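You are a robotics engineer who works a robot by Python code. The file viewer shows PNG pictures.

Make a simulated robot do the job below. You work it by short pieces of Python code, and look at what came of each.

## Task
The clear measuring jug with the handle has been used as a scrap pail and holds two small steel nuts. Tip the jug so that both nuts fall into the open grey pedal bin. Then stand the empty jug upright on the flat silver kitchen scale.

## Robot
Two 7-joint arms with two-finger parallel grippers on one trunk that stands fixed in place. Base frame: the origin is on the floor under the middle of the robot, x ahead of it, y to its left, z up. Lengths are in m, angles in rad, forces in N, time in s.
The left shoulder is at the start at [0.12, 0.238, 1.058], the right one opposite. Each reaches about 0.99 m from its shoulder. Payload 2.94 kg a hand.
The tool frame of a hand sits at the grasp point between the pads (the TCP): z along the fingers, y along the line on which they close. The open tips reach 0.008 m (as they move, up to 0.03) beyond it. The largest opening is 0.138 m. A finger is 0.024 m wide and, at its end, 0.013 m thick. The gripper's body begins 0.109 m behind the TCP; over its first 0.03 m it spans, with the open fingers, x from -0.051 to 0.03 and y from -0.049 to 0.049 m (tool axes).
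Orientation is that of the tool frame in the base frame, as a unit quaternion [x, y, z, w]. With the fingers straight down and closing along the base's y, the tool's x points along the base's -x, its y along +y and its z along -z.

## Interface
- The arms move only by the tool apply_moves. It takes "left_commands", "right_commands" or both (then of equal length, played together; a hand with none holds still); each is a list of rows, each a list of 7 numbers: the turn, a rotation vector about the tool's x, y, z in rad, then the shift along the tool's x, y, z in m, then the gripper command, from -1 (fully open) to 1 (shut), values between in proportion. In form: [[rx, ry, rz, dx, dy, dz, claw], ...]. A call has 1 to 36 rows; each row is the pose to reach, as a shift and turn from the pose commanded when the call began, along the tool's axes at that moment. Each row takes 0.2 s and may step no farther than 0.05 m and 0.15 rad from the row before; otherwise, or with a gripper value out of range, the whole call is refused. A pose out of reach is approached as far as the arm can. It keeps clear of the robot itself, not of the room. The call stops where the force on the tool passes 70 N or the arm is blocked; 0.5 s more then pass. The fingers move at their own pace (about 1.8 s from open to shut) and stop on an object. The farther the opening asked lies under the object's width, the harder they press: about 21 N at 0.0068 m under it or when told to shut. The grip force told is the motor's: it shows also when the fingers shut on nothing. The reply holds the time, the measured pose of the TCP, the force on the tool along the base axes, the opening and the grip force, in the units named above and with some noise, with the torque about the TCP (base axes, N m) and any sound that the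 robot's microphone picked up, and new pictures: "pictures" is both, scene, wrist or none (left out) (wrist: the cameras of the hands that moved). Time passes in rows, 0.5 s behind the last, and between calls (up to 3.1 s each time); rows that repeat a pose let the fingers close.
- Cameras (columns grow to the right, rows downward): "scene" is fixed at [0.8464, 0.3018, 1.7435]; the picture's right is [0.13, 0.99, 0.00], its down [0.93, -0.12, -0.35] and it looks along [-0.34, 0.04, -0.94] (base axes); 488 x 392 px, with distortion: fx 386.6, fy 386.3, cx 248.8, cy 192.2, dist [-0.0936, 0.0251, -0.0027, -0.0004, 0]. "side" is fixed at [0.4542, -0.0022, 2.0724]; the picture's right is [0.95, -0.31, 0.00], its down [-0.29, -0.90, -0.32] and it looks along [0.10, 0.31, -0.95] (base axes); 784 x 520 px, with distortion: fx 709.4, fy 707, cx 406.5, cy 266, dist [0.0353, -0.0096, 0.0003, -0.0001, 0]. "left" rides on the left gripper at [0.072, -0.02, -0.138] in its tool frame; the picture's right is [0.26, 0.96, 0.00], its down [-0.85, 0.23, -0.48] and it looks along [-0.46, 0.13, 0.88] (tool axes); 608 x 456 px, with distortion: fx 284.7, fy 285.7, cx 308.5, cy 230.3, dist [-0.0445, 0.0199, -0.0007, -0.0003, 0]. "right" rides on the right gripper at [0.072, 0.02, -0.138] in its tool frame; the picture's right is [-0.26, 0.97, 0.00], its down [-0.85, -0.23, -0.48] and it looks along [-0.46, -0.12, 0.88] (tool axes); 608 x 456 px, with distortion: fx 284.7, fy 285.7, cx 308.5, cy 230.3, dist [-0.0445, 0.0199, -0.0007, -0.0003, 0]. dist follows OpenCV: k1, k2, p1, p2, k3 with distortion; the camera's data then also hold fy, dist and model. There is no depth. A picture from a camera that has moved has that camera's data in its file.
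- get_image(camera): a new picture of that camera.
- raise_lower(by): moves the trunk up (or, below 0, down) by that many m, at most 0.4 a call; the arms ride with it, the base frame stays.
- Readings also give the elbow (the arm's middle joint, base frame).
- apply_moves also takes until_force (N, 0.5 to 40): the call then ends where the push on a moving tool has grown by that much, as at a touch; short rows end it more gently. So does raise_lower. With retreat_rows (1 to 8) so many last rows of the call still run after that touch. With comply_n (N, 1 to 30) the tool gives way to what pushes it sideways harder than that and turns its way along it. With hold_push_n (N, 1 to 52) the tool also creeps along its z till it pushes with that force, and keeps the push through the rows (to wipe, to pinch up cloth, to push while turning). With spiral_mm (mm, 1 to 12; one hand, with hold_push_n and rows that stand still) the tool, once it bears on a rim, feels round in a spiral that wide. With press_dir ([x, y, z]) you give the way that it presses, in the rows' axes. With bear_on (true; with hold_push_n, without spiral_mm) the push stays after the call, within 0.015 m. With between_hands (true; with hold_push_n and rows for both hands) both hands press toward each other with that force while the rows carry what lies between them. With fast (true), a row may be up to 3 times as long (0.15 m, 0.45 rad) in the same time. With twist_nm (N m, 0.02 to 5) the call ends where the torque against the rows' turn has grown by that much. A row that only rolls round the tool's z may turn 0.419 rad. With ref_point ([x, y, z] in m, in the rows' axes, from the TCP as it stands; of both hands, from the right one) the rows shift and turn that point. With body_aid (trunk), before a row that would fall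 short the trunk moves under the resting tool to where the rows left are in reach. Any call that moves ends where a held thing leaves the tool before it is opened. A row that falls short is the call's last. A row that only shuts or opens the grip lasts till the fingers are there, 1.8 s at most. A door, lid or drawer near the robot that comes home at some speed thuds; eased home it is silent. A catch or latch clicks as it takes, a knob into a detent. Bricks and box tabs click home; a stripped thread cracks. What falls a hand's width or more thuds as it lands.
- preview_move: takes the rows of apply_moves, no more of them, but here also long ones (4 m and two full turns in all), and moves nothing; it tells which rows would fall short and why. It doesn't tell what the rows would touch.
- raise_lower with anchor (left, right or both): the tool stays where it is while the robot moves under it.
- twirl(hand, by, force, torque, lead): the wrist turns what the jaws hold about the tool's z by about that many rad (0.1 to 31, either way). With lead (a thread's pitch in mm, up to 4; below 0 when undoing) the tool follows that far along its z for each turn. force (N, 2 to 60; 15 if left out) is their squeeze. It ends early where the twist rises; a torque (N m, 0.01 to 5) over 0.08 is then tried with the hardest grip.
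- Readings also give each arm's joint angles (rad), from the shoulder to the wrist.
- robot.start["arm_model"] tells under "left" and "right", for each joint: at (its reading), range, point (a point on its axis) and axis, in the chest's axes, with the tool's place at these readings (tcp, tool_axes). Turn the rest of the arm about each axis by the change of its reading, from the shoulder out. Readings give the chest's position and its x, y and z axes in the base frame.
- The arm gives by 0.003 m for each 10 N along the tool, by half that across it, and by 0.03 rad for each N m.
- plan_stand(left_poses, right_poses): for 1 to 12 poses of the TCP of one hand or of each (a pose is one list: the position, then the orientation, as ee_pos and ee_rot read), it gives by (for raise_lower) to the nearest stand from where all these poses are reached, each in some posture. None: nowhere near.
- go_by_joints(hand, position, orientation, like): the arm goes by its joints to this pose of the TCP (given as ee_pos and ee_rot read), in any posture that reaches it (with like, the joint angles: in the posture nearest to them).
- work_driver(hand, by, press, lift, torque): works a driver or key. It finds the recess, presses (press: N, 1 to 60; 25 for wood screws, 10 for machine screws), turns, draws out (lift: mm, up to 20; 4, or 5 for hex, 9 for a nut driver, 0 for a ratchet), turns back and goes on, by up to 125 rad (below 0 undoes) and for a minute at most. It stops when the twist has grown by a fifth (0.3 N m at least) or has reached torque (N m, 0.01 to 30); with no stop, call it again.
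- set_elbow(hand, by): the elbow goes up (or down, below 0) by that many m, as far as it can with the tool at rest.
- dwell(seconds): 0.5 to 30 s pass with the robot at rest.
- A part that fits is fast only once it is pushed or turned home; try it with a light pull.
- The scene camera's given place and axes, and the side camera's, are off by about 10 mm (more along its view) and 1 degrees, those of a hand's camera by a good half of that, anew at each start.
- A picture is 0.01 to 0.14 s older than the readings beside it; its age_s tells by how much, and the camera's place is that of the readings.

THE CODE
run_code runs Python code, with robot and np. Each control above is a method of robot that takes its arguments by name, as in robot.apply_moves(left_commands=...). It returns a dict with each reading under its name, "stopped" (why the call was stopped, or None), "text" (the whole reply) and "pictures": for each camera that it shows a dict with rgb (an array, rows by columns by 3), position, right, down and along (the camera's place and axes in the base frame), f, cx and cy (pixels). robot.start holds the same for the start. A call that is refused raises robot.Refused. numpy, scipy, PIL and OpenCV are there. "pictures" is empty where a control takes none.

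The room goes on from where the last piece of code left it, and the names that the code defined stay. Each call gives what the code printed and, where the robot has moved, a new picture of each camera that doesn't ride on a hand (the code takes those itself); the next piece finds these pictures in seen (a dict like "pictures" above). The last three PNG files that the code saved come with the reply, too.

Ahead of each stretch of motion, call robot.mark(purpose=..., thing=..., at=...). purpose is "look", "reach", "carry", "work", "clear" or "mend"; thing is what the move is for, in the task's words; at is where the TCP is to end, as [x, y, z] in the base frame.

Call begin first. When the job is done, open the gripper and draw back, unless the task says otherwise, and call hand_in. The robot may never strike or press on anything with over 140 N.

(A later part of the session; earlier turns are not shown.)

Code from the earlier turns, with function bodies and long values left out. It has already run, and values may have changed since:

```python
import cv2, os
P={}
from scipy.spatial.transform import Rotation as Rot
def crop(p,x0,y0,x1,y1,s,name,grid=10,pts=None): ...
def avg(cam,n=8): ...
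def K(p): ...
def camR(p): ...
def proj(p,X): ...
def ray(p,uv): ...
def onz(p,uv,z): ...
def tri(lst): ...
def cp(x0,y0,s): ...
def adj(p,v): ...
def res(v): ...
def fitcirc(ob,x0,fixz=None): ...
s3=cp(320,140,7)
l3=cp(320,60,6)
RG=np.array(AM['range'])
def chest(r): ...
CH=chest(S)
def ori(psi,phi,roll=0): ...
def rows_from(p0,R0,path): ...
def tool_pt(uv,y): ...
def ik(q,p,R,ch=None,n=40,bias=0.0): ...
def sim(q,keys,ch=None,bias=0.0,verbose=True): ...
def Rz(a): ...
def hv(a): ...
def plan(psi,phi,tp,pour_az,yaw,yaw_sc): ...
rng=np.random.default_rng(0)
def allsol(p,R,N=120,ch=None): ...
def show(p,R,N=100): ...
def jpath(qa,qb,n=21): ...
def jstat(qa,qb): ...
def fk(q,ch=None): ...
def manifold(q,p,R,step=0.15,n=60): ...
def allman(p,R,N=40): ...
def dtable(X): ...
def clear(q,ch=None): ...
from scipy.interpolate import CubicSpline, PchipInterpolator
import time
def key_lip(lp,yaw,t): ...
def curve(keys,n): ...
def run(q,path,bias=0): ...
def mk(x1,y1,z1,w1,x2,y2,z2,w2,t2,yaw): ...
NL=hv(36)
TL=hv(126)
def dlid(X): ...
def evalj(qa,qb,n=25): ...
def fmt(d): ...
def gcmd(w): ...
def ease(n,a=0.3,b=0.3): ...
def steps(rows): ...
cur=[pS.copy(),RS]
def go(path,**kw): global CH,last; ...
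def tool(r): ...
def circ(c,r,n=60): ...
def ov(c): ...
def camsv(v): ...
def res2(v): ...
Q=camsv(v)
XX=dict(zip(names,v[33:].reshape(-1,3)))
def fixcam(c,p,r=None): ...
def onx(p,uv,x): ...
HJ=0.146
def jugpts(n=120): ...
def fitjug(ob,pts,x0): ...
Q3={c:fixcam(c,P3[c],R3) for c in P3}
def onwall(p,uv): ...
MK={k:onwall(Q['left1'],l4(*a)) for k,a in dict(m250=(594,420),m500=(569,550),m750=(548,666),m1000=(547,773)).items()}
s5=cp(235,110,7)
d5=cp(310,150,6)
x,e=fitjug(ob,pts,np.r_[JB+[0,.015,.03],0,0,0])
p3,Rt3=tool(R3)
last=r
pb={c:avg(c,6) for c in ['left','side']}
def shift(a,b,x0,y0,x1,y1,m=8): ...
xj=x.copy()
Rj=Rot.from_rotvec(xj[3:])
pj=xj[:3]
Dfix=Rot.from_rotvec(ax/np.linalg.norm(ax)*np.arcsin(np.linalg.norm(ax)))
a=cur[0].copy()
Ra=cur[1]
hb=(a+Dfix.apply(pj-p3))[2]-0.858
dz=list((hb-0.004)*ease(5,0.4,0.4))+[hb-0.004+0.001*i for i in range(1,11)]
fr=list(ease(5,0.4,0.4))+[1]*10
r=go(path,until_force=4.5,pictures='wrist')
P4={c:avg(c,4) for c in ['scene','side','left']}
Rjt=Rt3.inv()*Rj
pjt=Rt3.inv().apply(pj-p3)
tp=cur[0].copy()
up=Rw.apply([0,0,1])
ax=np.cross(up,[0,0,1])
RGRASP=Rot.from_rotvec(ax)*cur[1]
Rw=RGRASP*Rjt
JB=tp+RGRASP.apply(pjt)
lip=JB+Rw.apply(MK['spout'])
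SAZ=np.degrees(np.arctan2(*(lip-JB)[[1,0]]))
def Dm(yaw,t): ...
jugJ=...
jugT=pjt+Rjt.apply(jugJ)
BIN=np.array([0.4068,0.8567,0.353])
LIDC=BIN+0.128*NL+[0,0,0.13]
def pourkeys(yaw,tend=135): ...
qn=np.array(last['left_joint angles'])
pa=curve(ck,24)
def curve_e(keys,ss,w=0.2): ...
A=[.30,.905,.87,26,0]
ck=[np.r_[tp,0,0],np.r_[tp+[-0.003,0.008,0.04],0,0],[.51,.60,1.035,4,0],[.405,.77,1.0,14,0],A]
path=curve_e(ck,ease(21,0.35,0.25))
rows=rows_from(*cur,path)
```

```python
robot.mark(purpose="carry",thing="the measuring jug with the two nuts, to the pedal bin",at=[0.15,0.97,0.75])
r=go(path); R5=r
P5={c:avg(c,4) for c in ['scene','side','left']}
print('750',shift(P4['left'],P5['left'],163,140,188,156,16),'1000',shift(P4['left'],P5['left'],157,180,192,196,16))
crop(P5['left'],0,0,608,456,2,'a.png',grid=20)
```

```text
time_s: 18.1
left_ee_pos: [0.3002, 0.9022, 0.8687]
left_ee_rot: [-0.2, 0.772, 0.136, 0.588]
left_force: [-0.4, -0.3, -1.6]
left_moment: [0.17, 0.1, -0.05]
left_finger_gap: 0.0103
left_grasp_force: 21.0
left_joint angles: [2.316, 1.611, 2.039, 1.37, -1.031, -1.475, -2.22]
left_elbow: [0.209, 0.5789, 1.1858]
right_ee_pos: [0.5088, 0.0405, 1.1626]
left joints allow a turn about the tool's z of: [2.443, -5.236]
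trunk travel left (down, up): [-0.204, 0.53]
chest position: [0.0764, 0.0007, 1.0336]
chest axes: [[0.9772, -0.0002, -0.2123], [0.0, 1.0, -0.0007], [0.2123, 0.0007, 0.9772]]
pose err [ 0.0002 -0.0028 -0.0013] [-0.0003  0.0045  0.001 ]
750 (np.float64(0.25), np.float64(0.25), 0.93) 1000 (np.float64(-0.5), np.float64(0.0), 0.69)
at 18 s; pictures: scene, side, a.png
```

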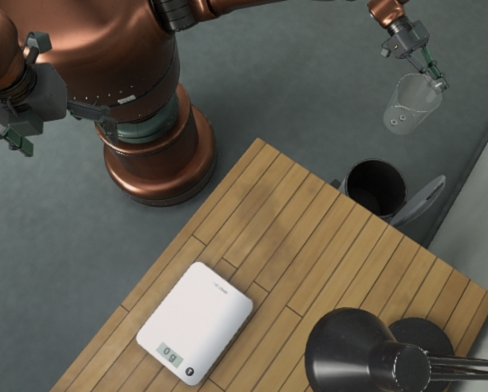

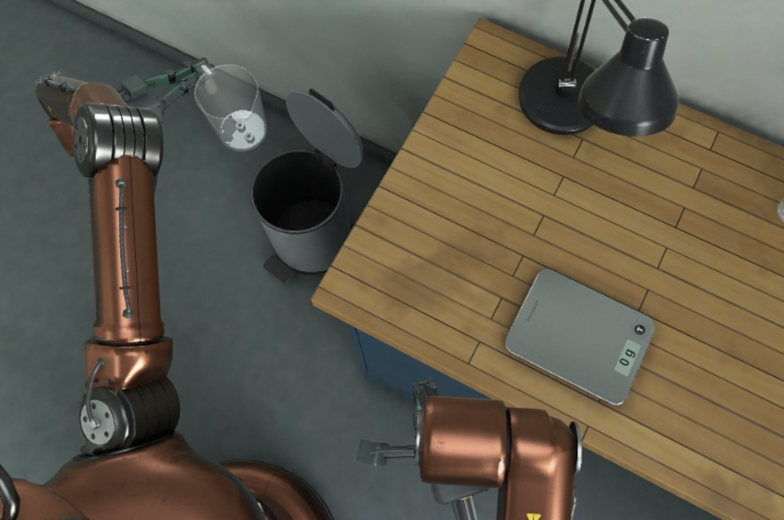

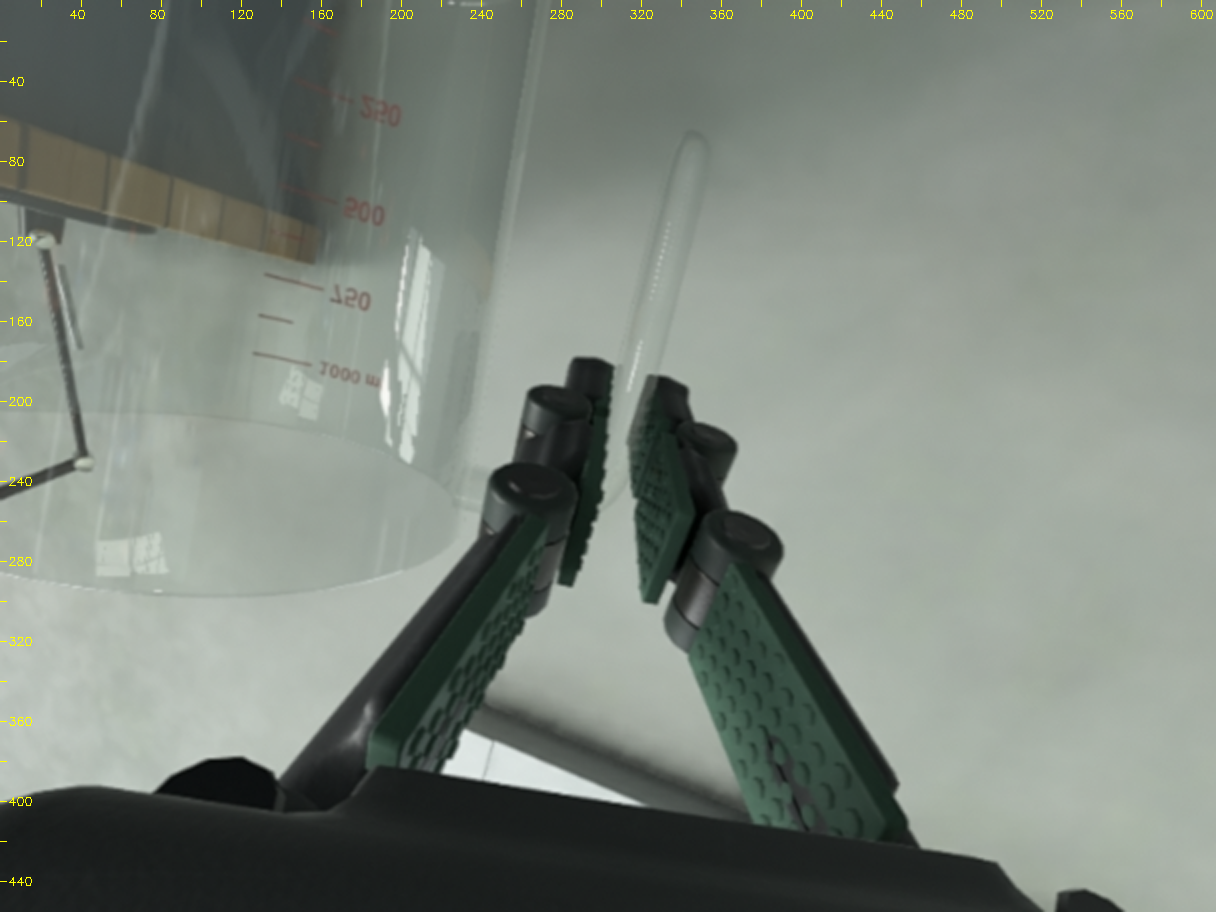

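```python
Q5={c:fixcam(c,P5[c],R5) for c in P5}; p5,Rt5=tool(R5)
def jugov(p,R): 
    J=jugpts(50); return p+R.apply(pjt+Rjt.apply(np.r_[J['rim'],J['bot'],[MK['spout'],MK['hend']]]))
t_=np.linspace(0,2*np.pi,60); lidp=LIDC+0.122*(np.outer(np.cos(t_),TL)+np.outer(np.sin(t_),[0,0,1]))
def ov(q): return [((255,0,0),proj(q,jugov(p5,Rt5))),((0,255,0),proj(q,circ(BIN,.1187))),((0,200,255),proj(q,lidp))]
crop(P5['side'],180,50,380,290,5,'a.png',pts=ov(Q5['side']))
crop(P5['scene'],330,55,460,235,6,'b.png',pts=ov(Q5['scene']))
crop(P['left'],320,60,470,230,6,'c.png',pts=ov(Q['left'])[1:])
```

```text
at 18 s; pictures: a.png, b.png, c.png
```

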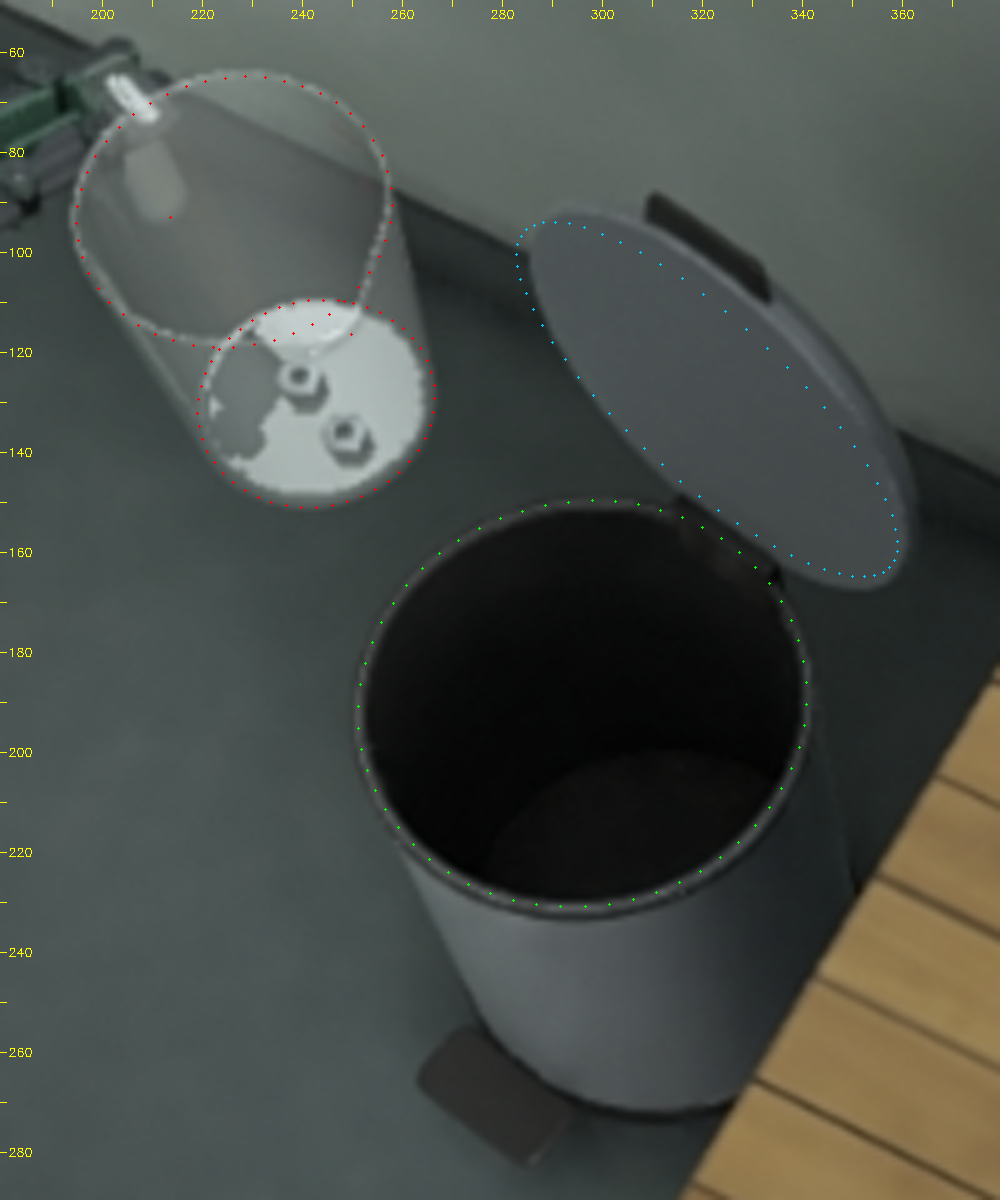

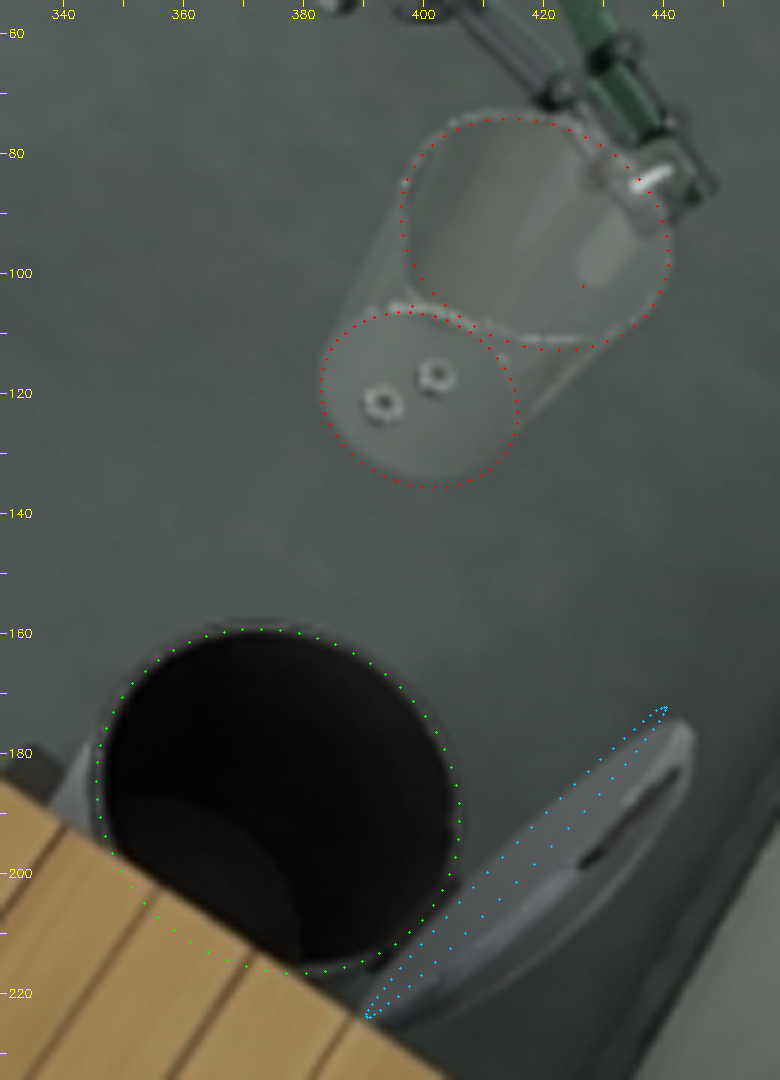

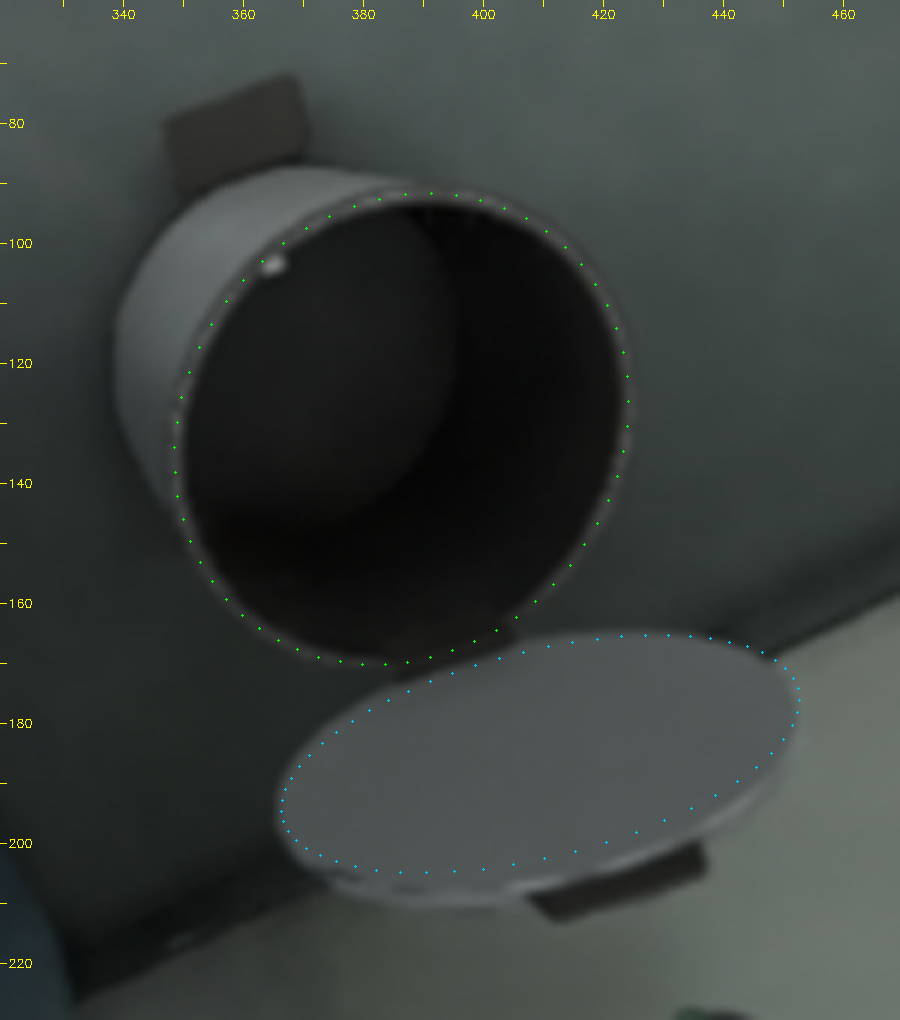

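```python
qa=np.array(last['left_joint angles']); t0=time.time(); out=[]
while time.time()-t0<45:
    v=rng.uniform([.08,.88,.64,28,0, 36],[.26,1.02,.80,60,35, 55]); B=v[:5]; yaw=v[5]
    p=B[:3]; R=Dm(B[3],B[4])*RGRASP
    for qb in manifold([0.1,0.5,1.6,1.6,0.8,-1.05,-0.9],p,R,step=0.2,n=4):
        if not(-0.3<qb[0]<0.4) or qb[5]>0: continue
        d=evalj(qa,qb,15)
        if d['cl']<0.15 or d['dev']>0.15 or d['jl']<0.08 or d['sink']>0.02: continue
        qs,es=run(qb,curve([B]+pourkeys(yaw,140),24))
        if es.max()>1e-3: continue
        mg=np.minimum(qs-RG[:,0],RG[:,1]-qs).min(); cl2=min(clear(q) for q in qs)
        tot=d['len']+np.linalg.norm(B[:3]-pourkeys(yaw)[0][:3])
        out.append((tot,d,v,qb,mg,cl2,qs[-1],np.abs(np.diff(qs,axis=0)).max()))
sel=sorted([o for o in out if o[4]>0.3 and o[5]>0.16],key=lambda o:o[0])
print(len(out),len(sel))
for tot,d,v,qb,mg,cl2,qe,dq in sel[:10]: print('%.2f'%tot,fmt(d),v.round(3),'\n      ',qb.round(2),fk(qb)[2][3].round(2),'mg %.2f cl2 %.2f dq %.2f'%(mg,cl2,dq),qe.round(2))
```

```text
201 0
at 18 s; pictures: none, as the robot has not moved
```

```python
sel=sorted(out,key=lambda o:-min(o[4],0.35)-3*min(o[5],0.17)+o[0]*0.5)
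for tot,d,v,qb,mg,cl2,qe,dq in sel[:12]: print('%.2f'%tot,fmt(d),v.round(3),'\n      ',qb.round(2),fk(qb)[2][3].round(2),'mg %.2f cl2 %.2f dq %.2f'%(mg,cl2,dq),qe.round(2))
```

```text
0.69 dev 0.15 len 0.42 rot 0.96 tilt 19.44 cl 0.15 jt 0.27 jl 0.20 sink 0.00 [ 0.084  0.938  0.775 46.904  6.032 45.284] 
       [-0.    0.42  1.82  1.74  1.03 -1.19 -0.8 ] [0.02 0.43 0.71] mg 0.22 cl2 0.16 dq 0.13 [ 0.11  0.31  0.49  1.05  0.78  0.74 -2.78]
0.66 dev 0.13 len 0.39 rot 0.83 tilt 19.88 cl 0.15 jt 0.27 jl 0.21 sink 0.00 [ 0.092  1.005  0.774 58.299 13.217 44.58 ] 
       [ 0.2   0.54  1.83  1.61  0.67 -1.05 -0.89] [0.1  0.47 0.72] mg 0.19 cl2 0.17 dq 0.23 [ 0.08  0.35  0.42  1.06  0.87  0.76 -2.81]
0.67 dev 0.14 len 0.41 rot 0.81 tilt 13.59 cl 0.17 jt 0.27 jl 0.19 sink 0.00 [ 0.103  1.01   0.765 54.367  1.065 54.511] 
       [ 0.18  0.6   1.88  1.51  0.79 -1.15 -0.81] [0.09 0.48 0.74] mg 0.34 cl2 0.11 dq 0.09 [ 0.39  0.16  1.    0.9   0.23  0.71 -2.66]
0.66 dev 0.14 len 0.41 rot 0.81 tilt 17.21 cl 0.15 jt 0.27 jl 0.19 sink 0.00 [ 0.088  0.953  0.768 46.427  6.309 52.62 ] 
       [ 0.09  0.49  1.9   1.66  0.97 -1.27 -0.9 ] [0.05 0.45 0.72] mg 0.26 cl2 0.13 dq 0.10 [ 0.3   0.19  0.82  0.96  0.45  0.7  -2.74]
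0.69 dev 0.15 len 0.50 rot 0.92 tilt 22.24 cl 0.16 jt 0.27 jl 0.14 sink 0.00 [ 0.13   0.945  0.718 37.134  6.112 45.265] 
       [ 0.07  0.48  1.85  1.53  1.12 -1.28 -1.07] [0.05 0.45 0.72] mg 0.17 cl2 0.16 dq 0.50 [ 0.09  0.35  0.42  1.07  0.89  0.77 -2.83]
0.66 dev 0.13 len 0.39 rot 0.91 tilt 17.92 cl 0.16 jt 0.27 jl 0.20 sink 0.00 [ 0.103  0.897  0.799 34.031  5.335 45.719] 
       [ 0.02  0.47  1.92  1.76  1.18 -1.48 -0.88] [0.02 0.44 0.72] mg 0.14 cl2 0.16 dq 0.49 [ 0.09  0.34  0.44  1.06  0.88  0.76 -2.84]
0.72 dev 0.15 len 0.44 rot 1.06 tilt 19.39 cl 0.16 jt 0.27 jl 0.21 sink 0.00 [ 0.094  0.887  0.799 31.576  0.381 47.728] 
       [-0.11  0.44  1.87  1.73  1.33 -1.43 -0.8 ] [-0.02  0.44  0.72] mg 0.19 cl2 0.15 dq 0.13 [ 0.15  0.28  0.55  1.04  0.75  0.73 -2.81]
0.63 dev 0.14 len 0.38 rot 0.89 tilt 19.42 cl 0.16 jt 0.27 jl 0.20 sink 0.00 [ 0.125  0.941  0.794 39.792  8.306 47.712] 
       [ 0.09  0.51  1.86  1.7   1.02 -1.34 -0.91] [0.05 0.46 0.72] mg 0.15 cl2 0.15 dq 0.16 [ 0.13  0.31  0.49  1.05  0.84  0.75 -2.86]
0.55 dev 0.14 len 0.35 rot 0.76 tilt 15.44 cl 0.15 jt 0.27 jl 0.17 sink 0.00 [ 0.197  0.969  0.784 42.416  6.058 48.697] 
       [ 0.33  0.59  1.84  1.63  0.77 -1.33 -0.94] [0.14 0.48 0.73] mg 0.11 cl2 0.15 dq 0.20 [ 0.13  0.31  0.49  1.06  0.88  0.76 -2.89]
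0.63 dev 0.14 len 0.37 rot 0.93 tilt 35.49 cl 0.15 jt 0.27 jl 0.21 sink 0.00 [ 0.12   1.008  0.793 52.146 33.689 51.64 ] 
       [ 0.25  0.55  1.82  1.62  0.69 -1.04 -1.28] [0.12 0.47 0.72] mg 0.20 cl2 0.14 dq 0.10 [ 0.24  0.22  0.71  1.    0.61  0.71 -2.81]
0.70 dev 0.15 len 0.49 rot 0.83 tilt 17.63 cl 0.15 jt 0.27 jl 0.14 sink 0.00 [ 0.105  0.977  0.707 48.089  1.925 54.37 ] 
       [ 0.13  0.5   1.89  1.48  0.97 -1.16 -0.97] [0.07 0.46 0.72] mg 0.28 cl2 0.12 dq 0.09 [ 0.35  0.17  0.91  0.93  0.36  0.71 -2.72]
0.56 dev 0.15 len 0.36 rot 0.86 tilt 21.80 cl 0.15 jt 0.27 jl 0.17 sink 0.00 [ 0.211  0.959  0.793 37.709 13.984 48.938] 
       [ 0.3   0.57  1.8   1.66  0.83 -1.33 -1.05] [0.13 0.47 0.73] mg 0.11 cl2 0.15 dq 0.22 [ 0.13  0.31  0.49  1.06  0.88  0.76 -2.89]
at 18 s; pictures: none, as the robot has not moved
```

```python
B=np.array([.11,.985,.78,52,11]); p=B[:3]; R=Dm(B[3],B[4])*RGRASP
m=[q for q in manifold([0.1,0.5,1.75,1.65,0.8,-1.05,-0.85],p,R,step=0.05,n=12)]
qb=min(m,key=lambda q:abs(q[0]-0.13)); d=evalj(qa,qb); print(qb.round(2),fmt(d))
assert d['cl']>0.145 and d['dev']<0.17 and qb[5]<0
def goj(p,R,like):
    global last,CH
    r=robot.go_by_joints(hand='left',position=[float(a) for a in p],orientation=[float(a) for a in R.as_quat()],like=[float(a) for a in like]); last=r; CH=chest(r)
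    if r['stopped']: cur[0],cur[1]=tool(r)
    else: cur[0]=np.array(p); cur[1]=R
    print('\n'.join(l for l in r['text'].split('\n') if not l.startswith('right_') or 'ee_pos' in l))
    print('pose err',(np.array(r['left_ee_pos'])-p).round(4),(Rot.from_quat(r['left_ee_rot'])*R.inv()).as_rotvec().round(4))
    return r
robot.mark(purpose="carry",thing="the measuring jug with the two nuts, to the pedal bin",at=[float(a) for a in p])
r=goj(p,R,qb); R6=r
P6={c:avg(c,4) for c in ['scene','side','left']}
print('750',shift(P5['left'],P6['left'],163,140,188,156,16))
crop(P6['left'],0,0,608,456,2,'a.png',grid=20)
```

```text
[ 0.12  0.51  1.79  1.65  0.81 -1.1  -0.85] dev 0.15 len 0.40 rot 0.91 tilt 20.69 cl 0.15 jt 0.27 jl 0.21 sink 0.00
time_s: 25.0
left_ee_pos: [0.1115, 0.9853, 0.7807]
left_ee_rot: [-0.314, 0.727, 0.335, 0.511]
left_force: [0.2, -0.1, -1.7]
left_moment: [0.07, 0.12, -0.03]
left_finger_gap: 0.0103
left_grasp_force: 20.4
left_joint angles: [-0.541, 0.506, 1.143, 1.667, 0.915, -0.428, -0.176]
left_elbow: [-0.1426, 0.4379, 0.8073]
right_ee_pos: [0.5087, 0.0404, 1.1626]
trunk travel left (down, up): [-0.204, 0.53]
chest position: [0.0777, 0.0003, 1.0336]
chest axes: [[0.9773, -0.0001, -0.2117], [0.0, 1.0, -0.0006], [0.2117, 0.0006, 0.9773]]
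pose err [0.0015 0.0003 0.0007] [0.0006 0.0024 0.0025]
750 (np.float64(1.5), np.float64(0.75), 0.93)
at 25 s; pictures: scene, side, a.png
```

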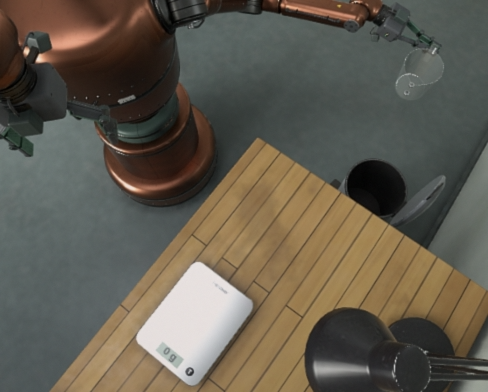

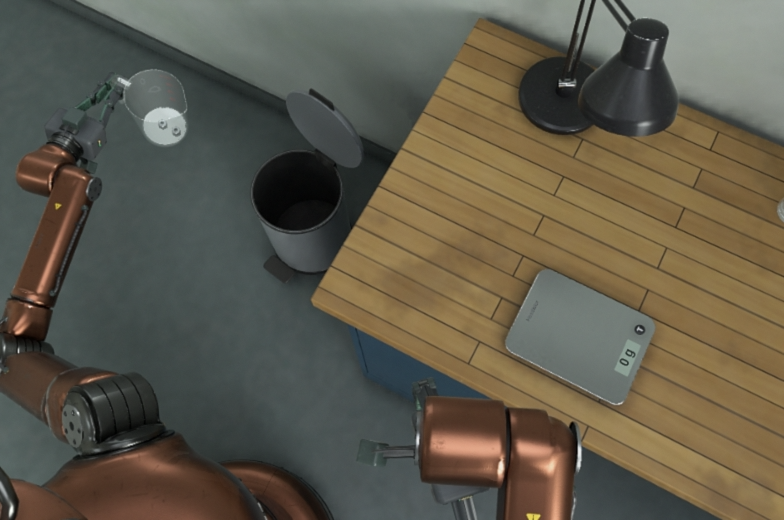

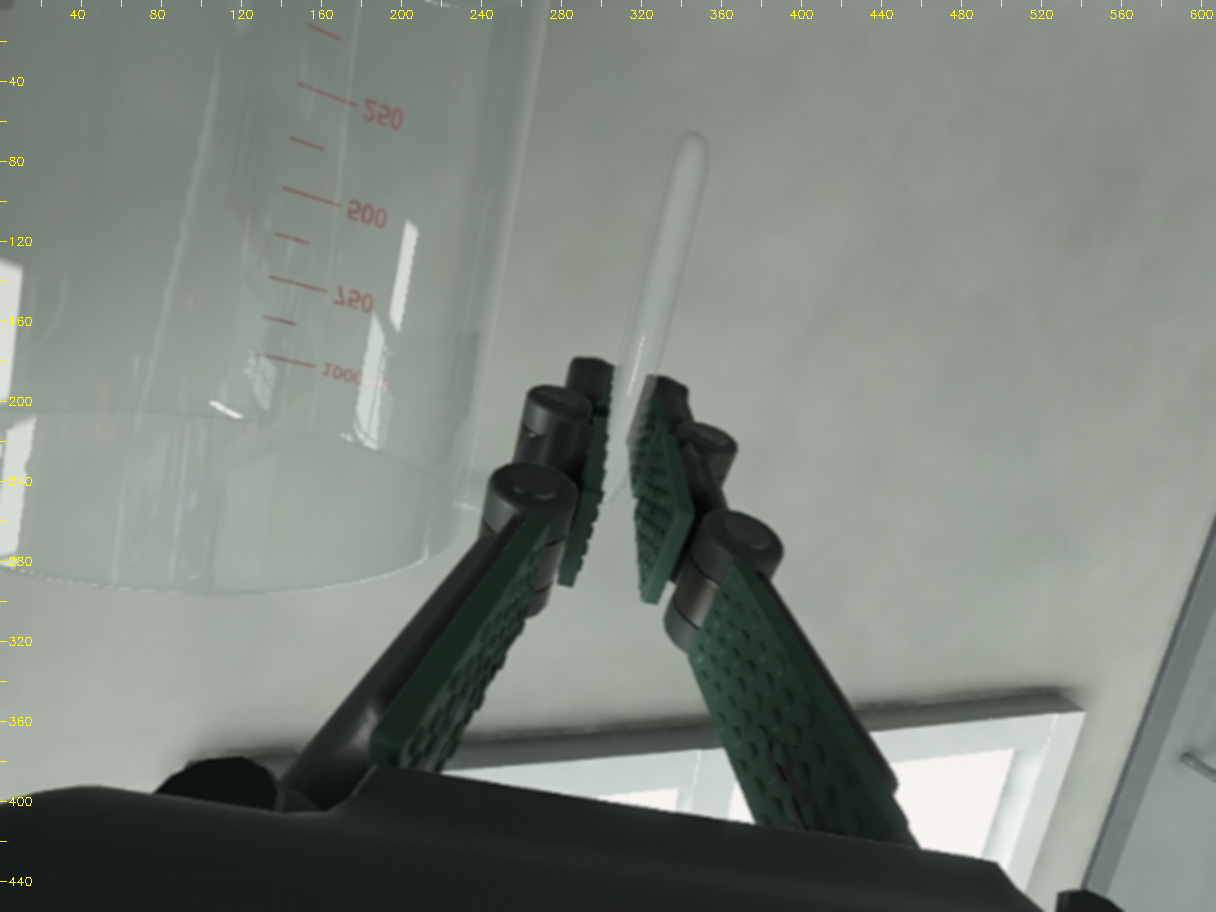

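```python
qB=np.array(last['left_joint angles'])
def dbin(X):
    X=np.atleast_2d(X)-BIN; return np.hypot(np.hypot(X[:,0],X[:,1])-0.119,np.maximum(X[:,2],0))
for yaw in (30,35,40,45,50):
    pa=curve([B]+pourkeys(yaw,140),36); qs,es=run(qB,pa)
    print(yaw,'e %.4f cl %.2f dq %.2f'%(es.max(),min(clear(q) for q in qs),np.abs(np.diff(qs,axis=0)).max()),'lid %.3f rim %.3f'%(min(dlid(p+R.apply(jugT)).min() for p,R in pa),min(dbin(p+R.apply(jugT)).min() for p,R in pa)))
    for i in (11,19,27,35): print('    ',qs[i].round(2),fk(qs[i])[2][3].round(2),fk(qs[i])[2][5].round(2))
    print('   ',robot.preview_move(left_commands=rows_from(*cur,[(p,R,1.0) for p,R in pa]))['text'])
```

```text
30 e 0.0000 cl 0.23 dq 0.07 lid 0.067 rim 0.094
     [-0.45  0.69  0.6   1.33  0.94  0.18 -0.74] [-0.09  0.49  0.81] [0.07 0.79 0.69]
     [-0.2   0.59  0.56  1.15  0.68  0.34 -1.19] [-0.01  0.47  0.75] [0.14 0.76 0.61]
     [-0.03  0.42  0.61  1.09  0.41  0.53 -1.73] [0.04 0.42 0.7 ] [0.2  0.7  0.55]
     [ 0.08  0.33  0.58  0.88  0.22  0.84 -2.22] [0.08 0.39 0.68] [0.23 0.64 0.48]
    every row is in reach
35 e 0.0000 cl 0.20 dq 0.07 lid 0.073 rim 0.094
     [-0.35  0.55  0.75  1.37  0.73  0.05 -0.73] [-0.07  0.46  0.77] [0.08 0.77 0.68]
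     [-0.11  0.44  0.75  1.21  0.43  0.24 -1.16] [0.01 0.43 0.71] [0.15 0.74 0.61]
     [ 0.07  0.3   0.81  1.1   0.16  0.48 -1.68] [0.07 0.38 0.68] [0.21 0.68 0.55]
     [ 0.19  0.24  0.81  0.86 -0.    0.8  -2.2 ] [0.12 0.36 0.67] [0.24 0.62 0.48]
    every row is in reach
40 e 0.0000 cl 0.17 dq 0.07 lid 0.073 rim 0.094
     [-0.26  0.44  0.87  1.41  0.53 -0.04 -0.69] [-0.05  0.43  0.73] [0.09 0.75 0.68]
     [-0.    0.33  0.91  1.24  0.2   0.17 -1.13] [0.04 0.39 0.69] [0.17 0.72 0.61]
     [ 0.19  0.22  1.    1.1  -0.05  0.45 -1.65] [0.11 0.35 0.67] [0.23 0.66 0.55]
     [ 0.3   0.18  1.03  0.84 -0.19  0.79 -2.2 ] [0.15 0.34 0.67] [0.26 0.61 0.48]
    every row is in reach
45 e 0.0000 cl 0.13 dq 0.07 lid 0.074 rim 0.093
     [-0.18  0.36  0.97  1.45  0.35 -0.1  -0.65] [-0.02  0.4   0.71] [0.1  0.74 0.68]
     [ 0.1   0.24  1.06  1.27 -0.    0.14 -1.09] [0.08 0.36 0.67] [0.18 0.69 0.61]
     [ 0.31  0.16  1.19  1.09 -0.24  0.45 -1.64] [0.15 0.33 0.67] [0.25 0.65 0.55]
     [ 0.42  0.15  1.24  0.81 -0.34  0.8  -2.22] [0.19 0.32 0.67] [0.29 0.6  0.48]
    every row is in reach
50 e 0.0000 cl 0.10 dq 0.08 lid 0.074 rim 0.093
     [-0.09  0.28  1.06  1.48  0.19 -0.15 -0.62] [0.   0.38 0.69] [0.11 0.72 0.68]
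     [ 0.21  0.17  1.2   1.29 -0.19  0.13 -1.06] [0.12 0.34 0.66] [0.19 0.68 0.6 ]
     [ 0.44  0.13  1.37  1.08 -0.4   0.47 -1.64] [0.2  0.31 0.67] [0.27 0.63 0.54]
     [ 0.53  0.15  1.43  0.77 -0.47  0.83 -2.26] [0.23 0.32 0.68] [0.31 0.59 0.48]
    every row is in reach
at 25 s; pictures: scene, side
```

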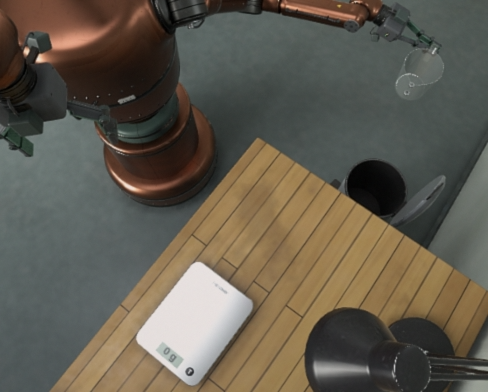

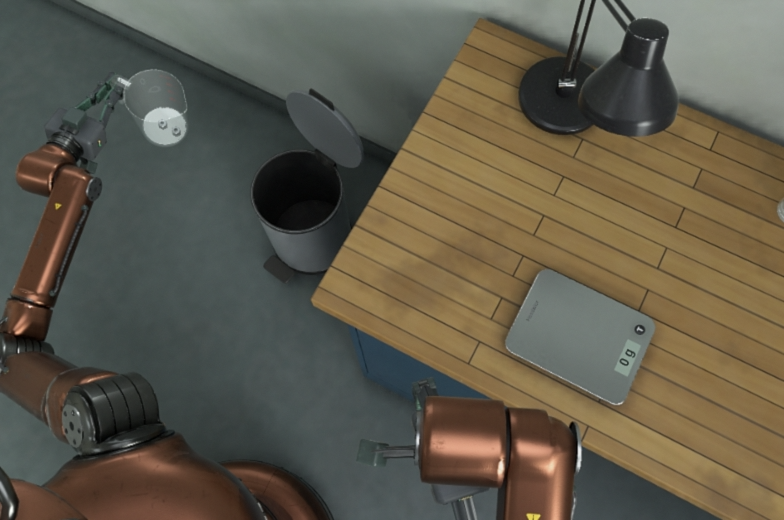

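```python
YAW=35; L=BIN-0.033*hv(SAZ+YAW)-0.006*NL
k65=key_lip(L+[0,0,.105]-0.02*NL,YAW,62); k80=key_lip(L+[0,0,.06],YAW,80)
path=curve_e([B,k65,k80],ease(20,0.3,0.35))
qs,es=run(qB,[(p,R) for p,R,g in path]); rows=rows_from(*cur,path)
ml=min(dlid(p+R.apply(jugT)).min() for p,R,g in path); mb=min(dbin(p+R.apply(jugT)).min() for p,R,g in path)
pv=robot.preview_move(left_commands=rows)['text']
print(steps(rows),es.max(),qs[-1].round(2),ml,mb,pv); assert ml>0.05 and mb>0.04 and pv.startswith('every')
robot.mark(purpose="carry",thing="the measuring jug with the two nuts, to the pedal bin",at=[float(a) for a in k80[:3]])
r=go(path); R7=r
P7={c:avg(c,4) for c in ['scene','side','left']}; Q7={c:fixcam(c,P7[c],R7) for c in P7}
print('750',shift(P6['left'],P7['left'],165,141,190,157,16))
def ov(q,r): return [((255,0,0),proj(q,jugov(*tool(r)))),((0,255,0),proj(q,circ(BIN,.1187)))]
crop(P7['left'],0,0,608,456,2,'a.png',grid=20,pts=ov(Q7['left'],r))
crop(P7['side'],180,70,380,290,5,'b.png',pts=ov(Q7['side'],r))
crop(P7['scene'],330,90,460,235,6,'c.png',pts=ov(Q7['scene'],r))
```

```text
(0.0249, 0.087) 0.0001007956997679814 [-0.05  0.48  0.67  1.06  0.55  0.36 -1.33] 0.07201194722475004 0.06532598021501097 every row is in reach
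time_s: 29.3
left_ee_pos: [0.3431, 0.9297, 0.5715]
left_ee_rot: [0.176, 0.685, 0.633, 0.315]
left_force: [-0.1, 0.5, -1.4]
left_moment: [-0.05, 0.02, 0.04]
left_finger_gap: 0.0103
left_grasp_force: 20.7
left_joint angles: [-0.037, 0.469, 0.698, 1.061, 0.476, 0.347, -1.285]
left_elbow: [0.0349, 0.4345, 0.7122]
right_ee_pos: [0.5088, 0.0403, 1.1626]
left joints allow a turn about the tool's z of: [2.269, -4.712]
trunk travel left (down, up): [-0.204, 0.53]
chest position: [0.0778, 0.0003, 1.0336]
chest axes: [[0.9773, -0.0001, -0.2118], [0.0, 1.0, -0.0006], [0.2118, 0.0006, 0.9773]]
pose err [-0.0003 -0.      0.    ] [-0.0034  0.0034 -0.0011]
750 (np.float64(0.0), np.float64(2.25), 0.76)
at 29 s; pictures: scene, side, a.png, b.png, c.png
```

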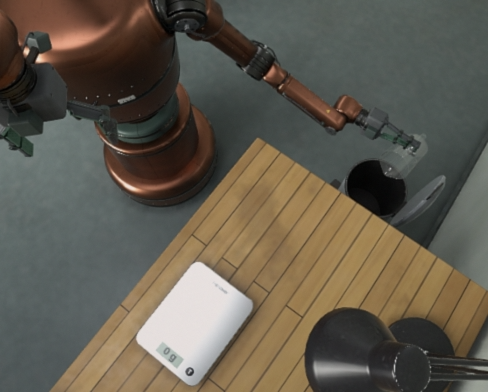

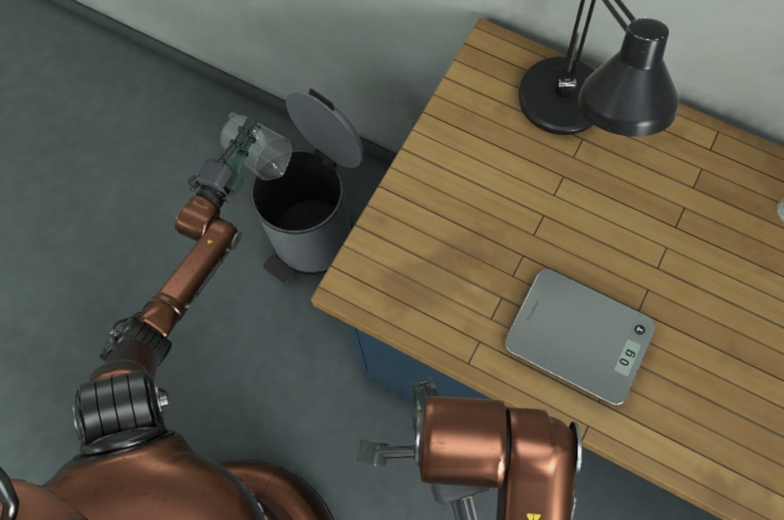

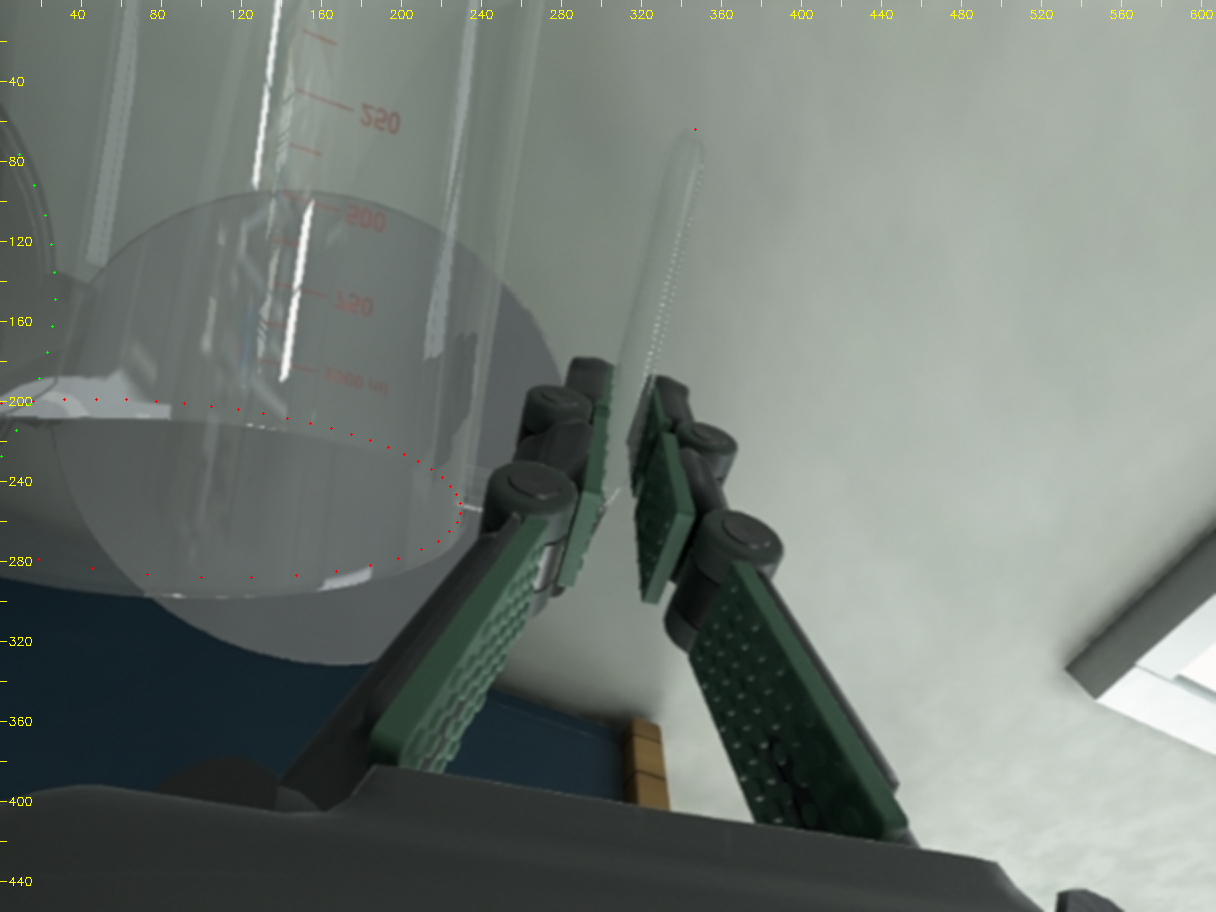

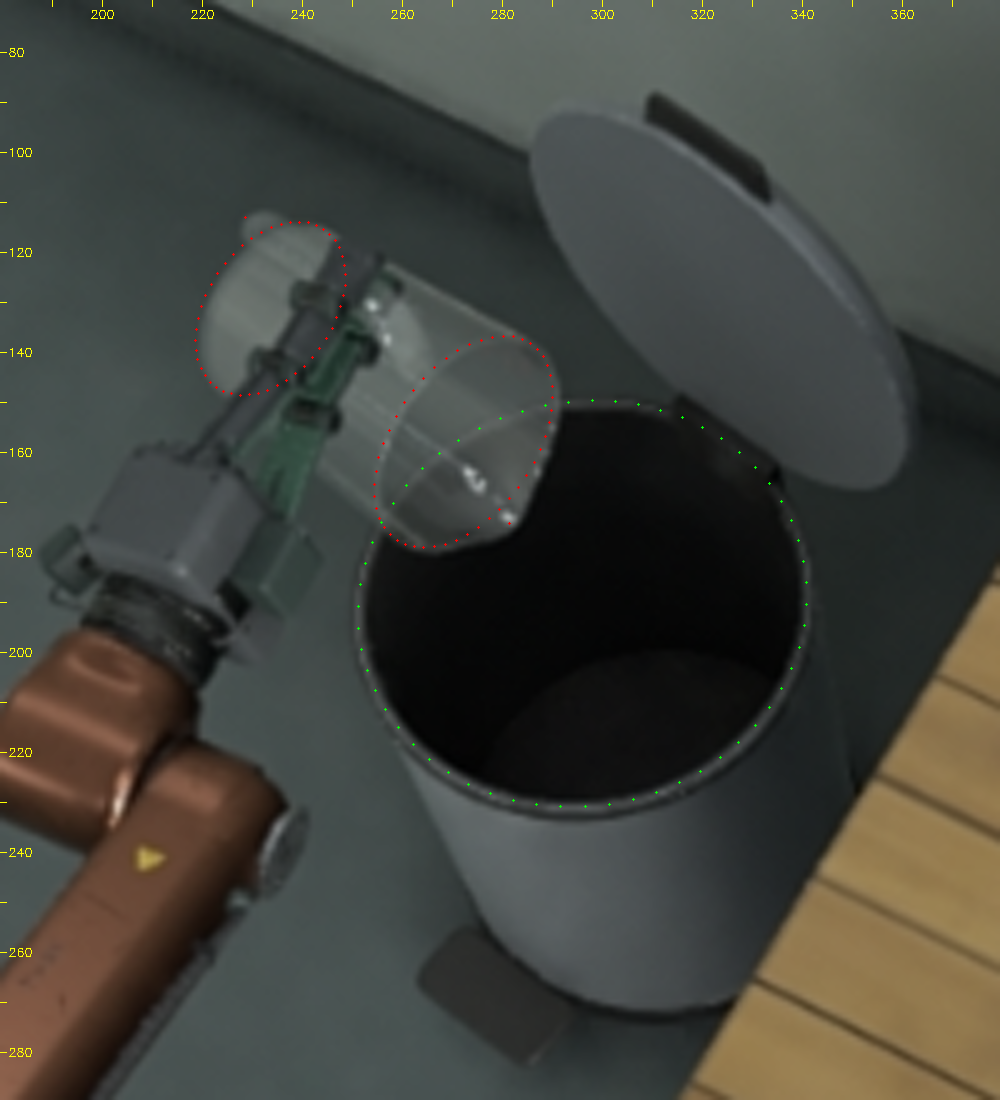

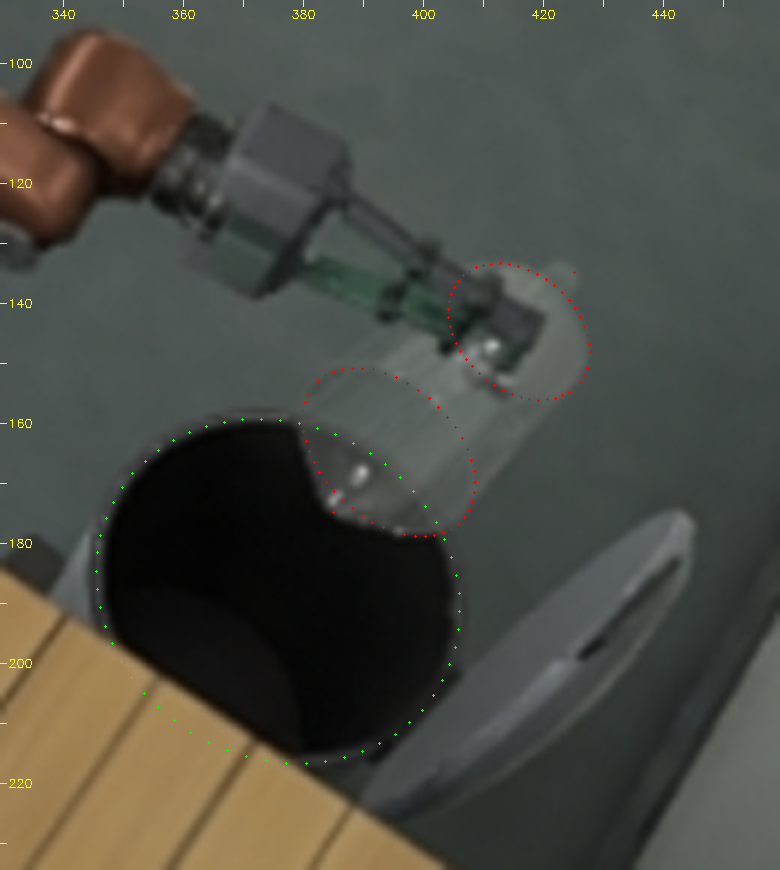

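```python
def redmap(p):
    a=cv2.cvtColor(p['rgb'],cv2.COLOR_RGB2LAB)[...,1].astype(np.float32); return np.clip(cv2.GaussianBlur(a,(0,0),1.5)-cv2.GaussianBlur(a,(0,0),7),-3,8)
def slide(a,b):
    c=cv2.matchTemplate(redmap(b)[20:280,100:230],redmap(a)[35:200,125:205],cv2.TM_CCOEFF_NORMED); j,i=np.unravel_index(c.argmax(),c.shape); return int(i-25),int(j-15),round(float(c.max()),2)
print('test',slide(P6['left'],P7['left']),slide(P6['left'],robot.get_image(camera='left')['pictures']['left']))
def pourpose(t):
    k=key_lip(L+[0,0,np.interp(t,[62,80,100,125],[.105,.06,.042,.035])],YAW,t); return (k[:3],Dm(YAW,t)*RGRASP,1.0)
path=[pourpose(80+43*s) for s in ease(15,0.15,0.5)]; path+=[path[-1]]*2
rows=rows_from(*cur,path); mb=min(dbin(p+R.apply(jugT)).min() for p,R,g in path); pv=robot.preview_move(left_commands=rows)['text']; print(steps(rows),mb,pv)
assert mb>0.04 and pv.startswith('every')
robot.mark(purpose="work",thing="tip the measuring jug so that both nuts fall into the pedal bin",at=[float(a) for a in path[-1][0]])
r=go(path,pictures='both'); R8=r
sl_=slide(P6['left'],r['pictures']['left']); print('slide',sl_)
if sl_[1]>14 and sl_[2]>0.25:
    robot.mark(purpose="mend",thing="the measuring jug, sliding in the grip: tip it back",at=[float(a) for a in pourpose(70)[0]])
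    r=go([pourpose(123-53*(i+1)/7) for i in range(7)]); R8=r
P8={c:avg(c,4) for c in ['scene','side','left']}
crop(P8['left'],0,0,608,456,2,'a.png',grid=20)
crop(P8['side'],200,90,380,290,5,'b.png')
crop(P8['scene'],320,100,460,235,7,'c.png')
```

```text
test (-1, 2, 0.9) (-1, 2, 0.89)
(0.0114, 0.065) 0.06588144754597872 every row is in reach
time_s: 32.8
left_ee_pos: [0.4125, 0.8246, 0.5484]
left_ee_rot: [0.388, 0.504, 0.764, 0.103]
left_force: [0.0, 0.1, -1.9]
left_mean force: [0.05, -0.15, -1.35]
left_moment: [-0.11, -0.04, -0.01]
left_finger_gap: 0.0103
left_grasp_force: 21.1
left_joint angles: [0.122, 0.281, 0.75, 0.974, 0.185, 0.653, -1.988]
left_elbow: [0.0924, 0.3702, 0.675]
right_ee_pos: [0.5088, 0.0402, 1.1626]
left joints allow a turn about the tool's z of: [1.222, -5.411]
trunk travel left (down, up): [-0.204, 0.53]
chest position: [0.0779, 0.0002, 1.0333]
chest axes: [[0.9772, -0.0001, -0.2121], [0.0, 1.0, -0.0005], [0.2121, 0.0005, 0.9772]]
heard: thud, thud
pose err [ 0.0003 -0.0007  0.0009] [ 0.0011  0.     -0.003 ]
slide (-2, 3, 0.86)
at 33 s; pictures: scene, side, a.png, b.png, c.png
```

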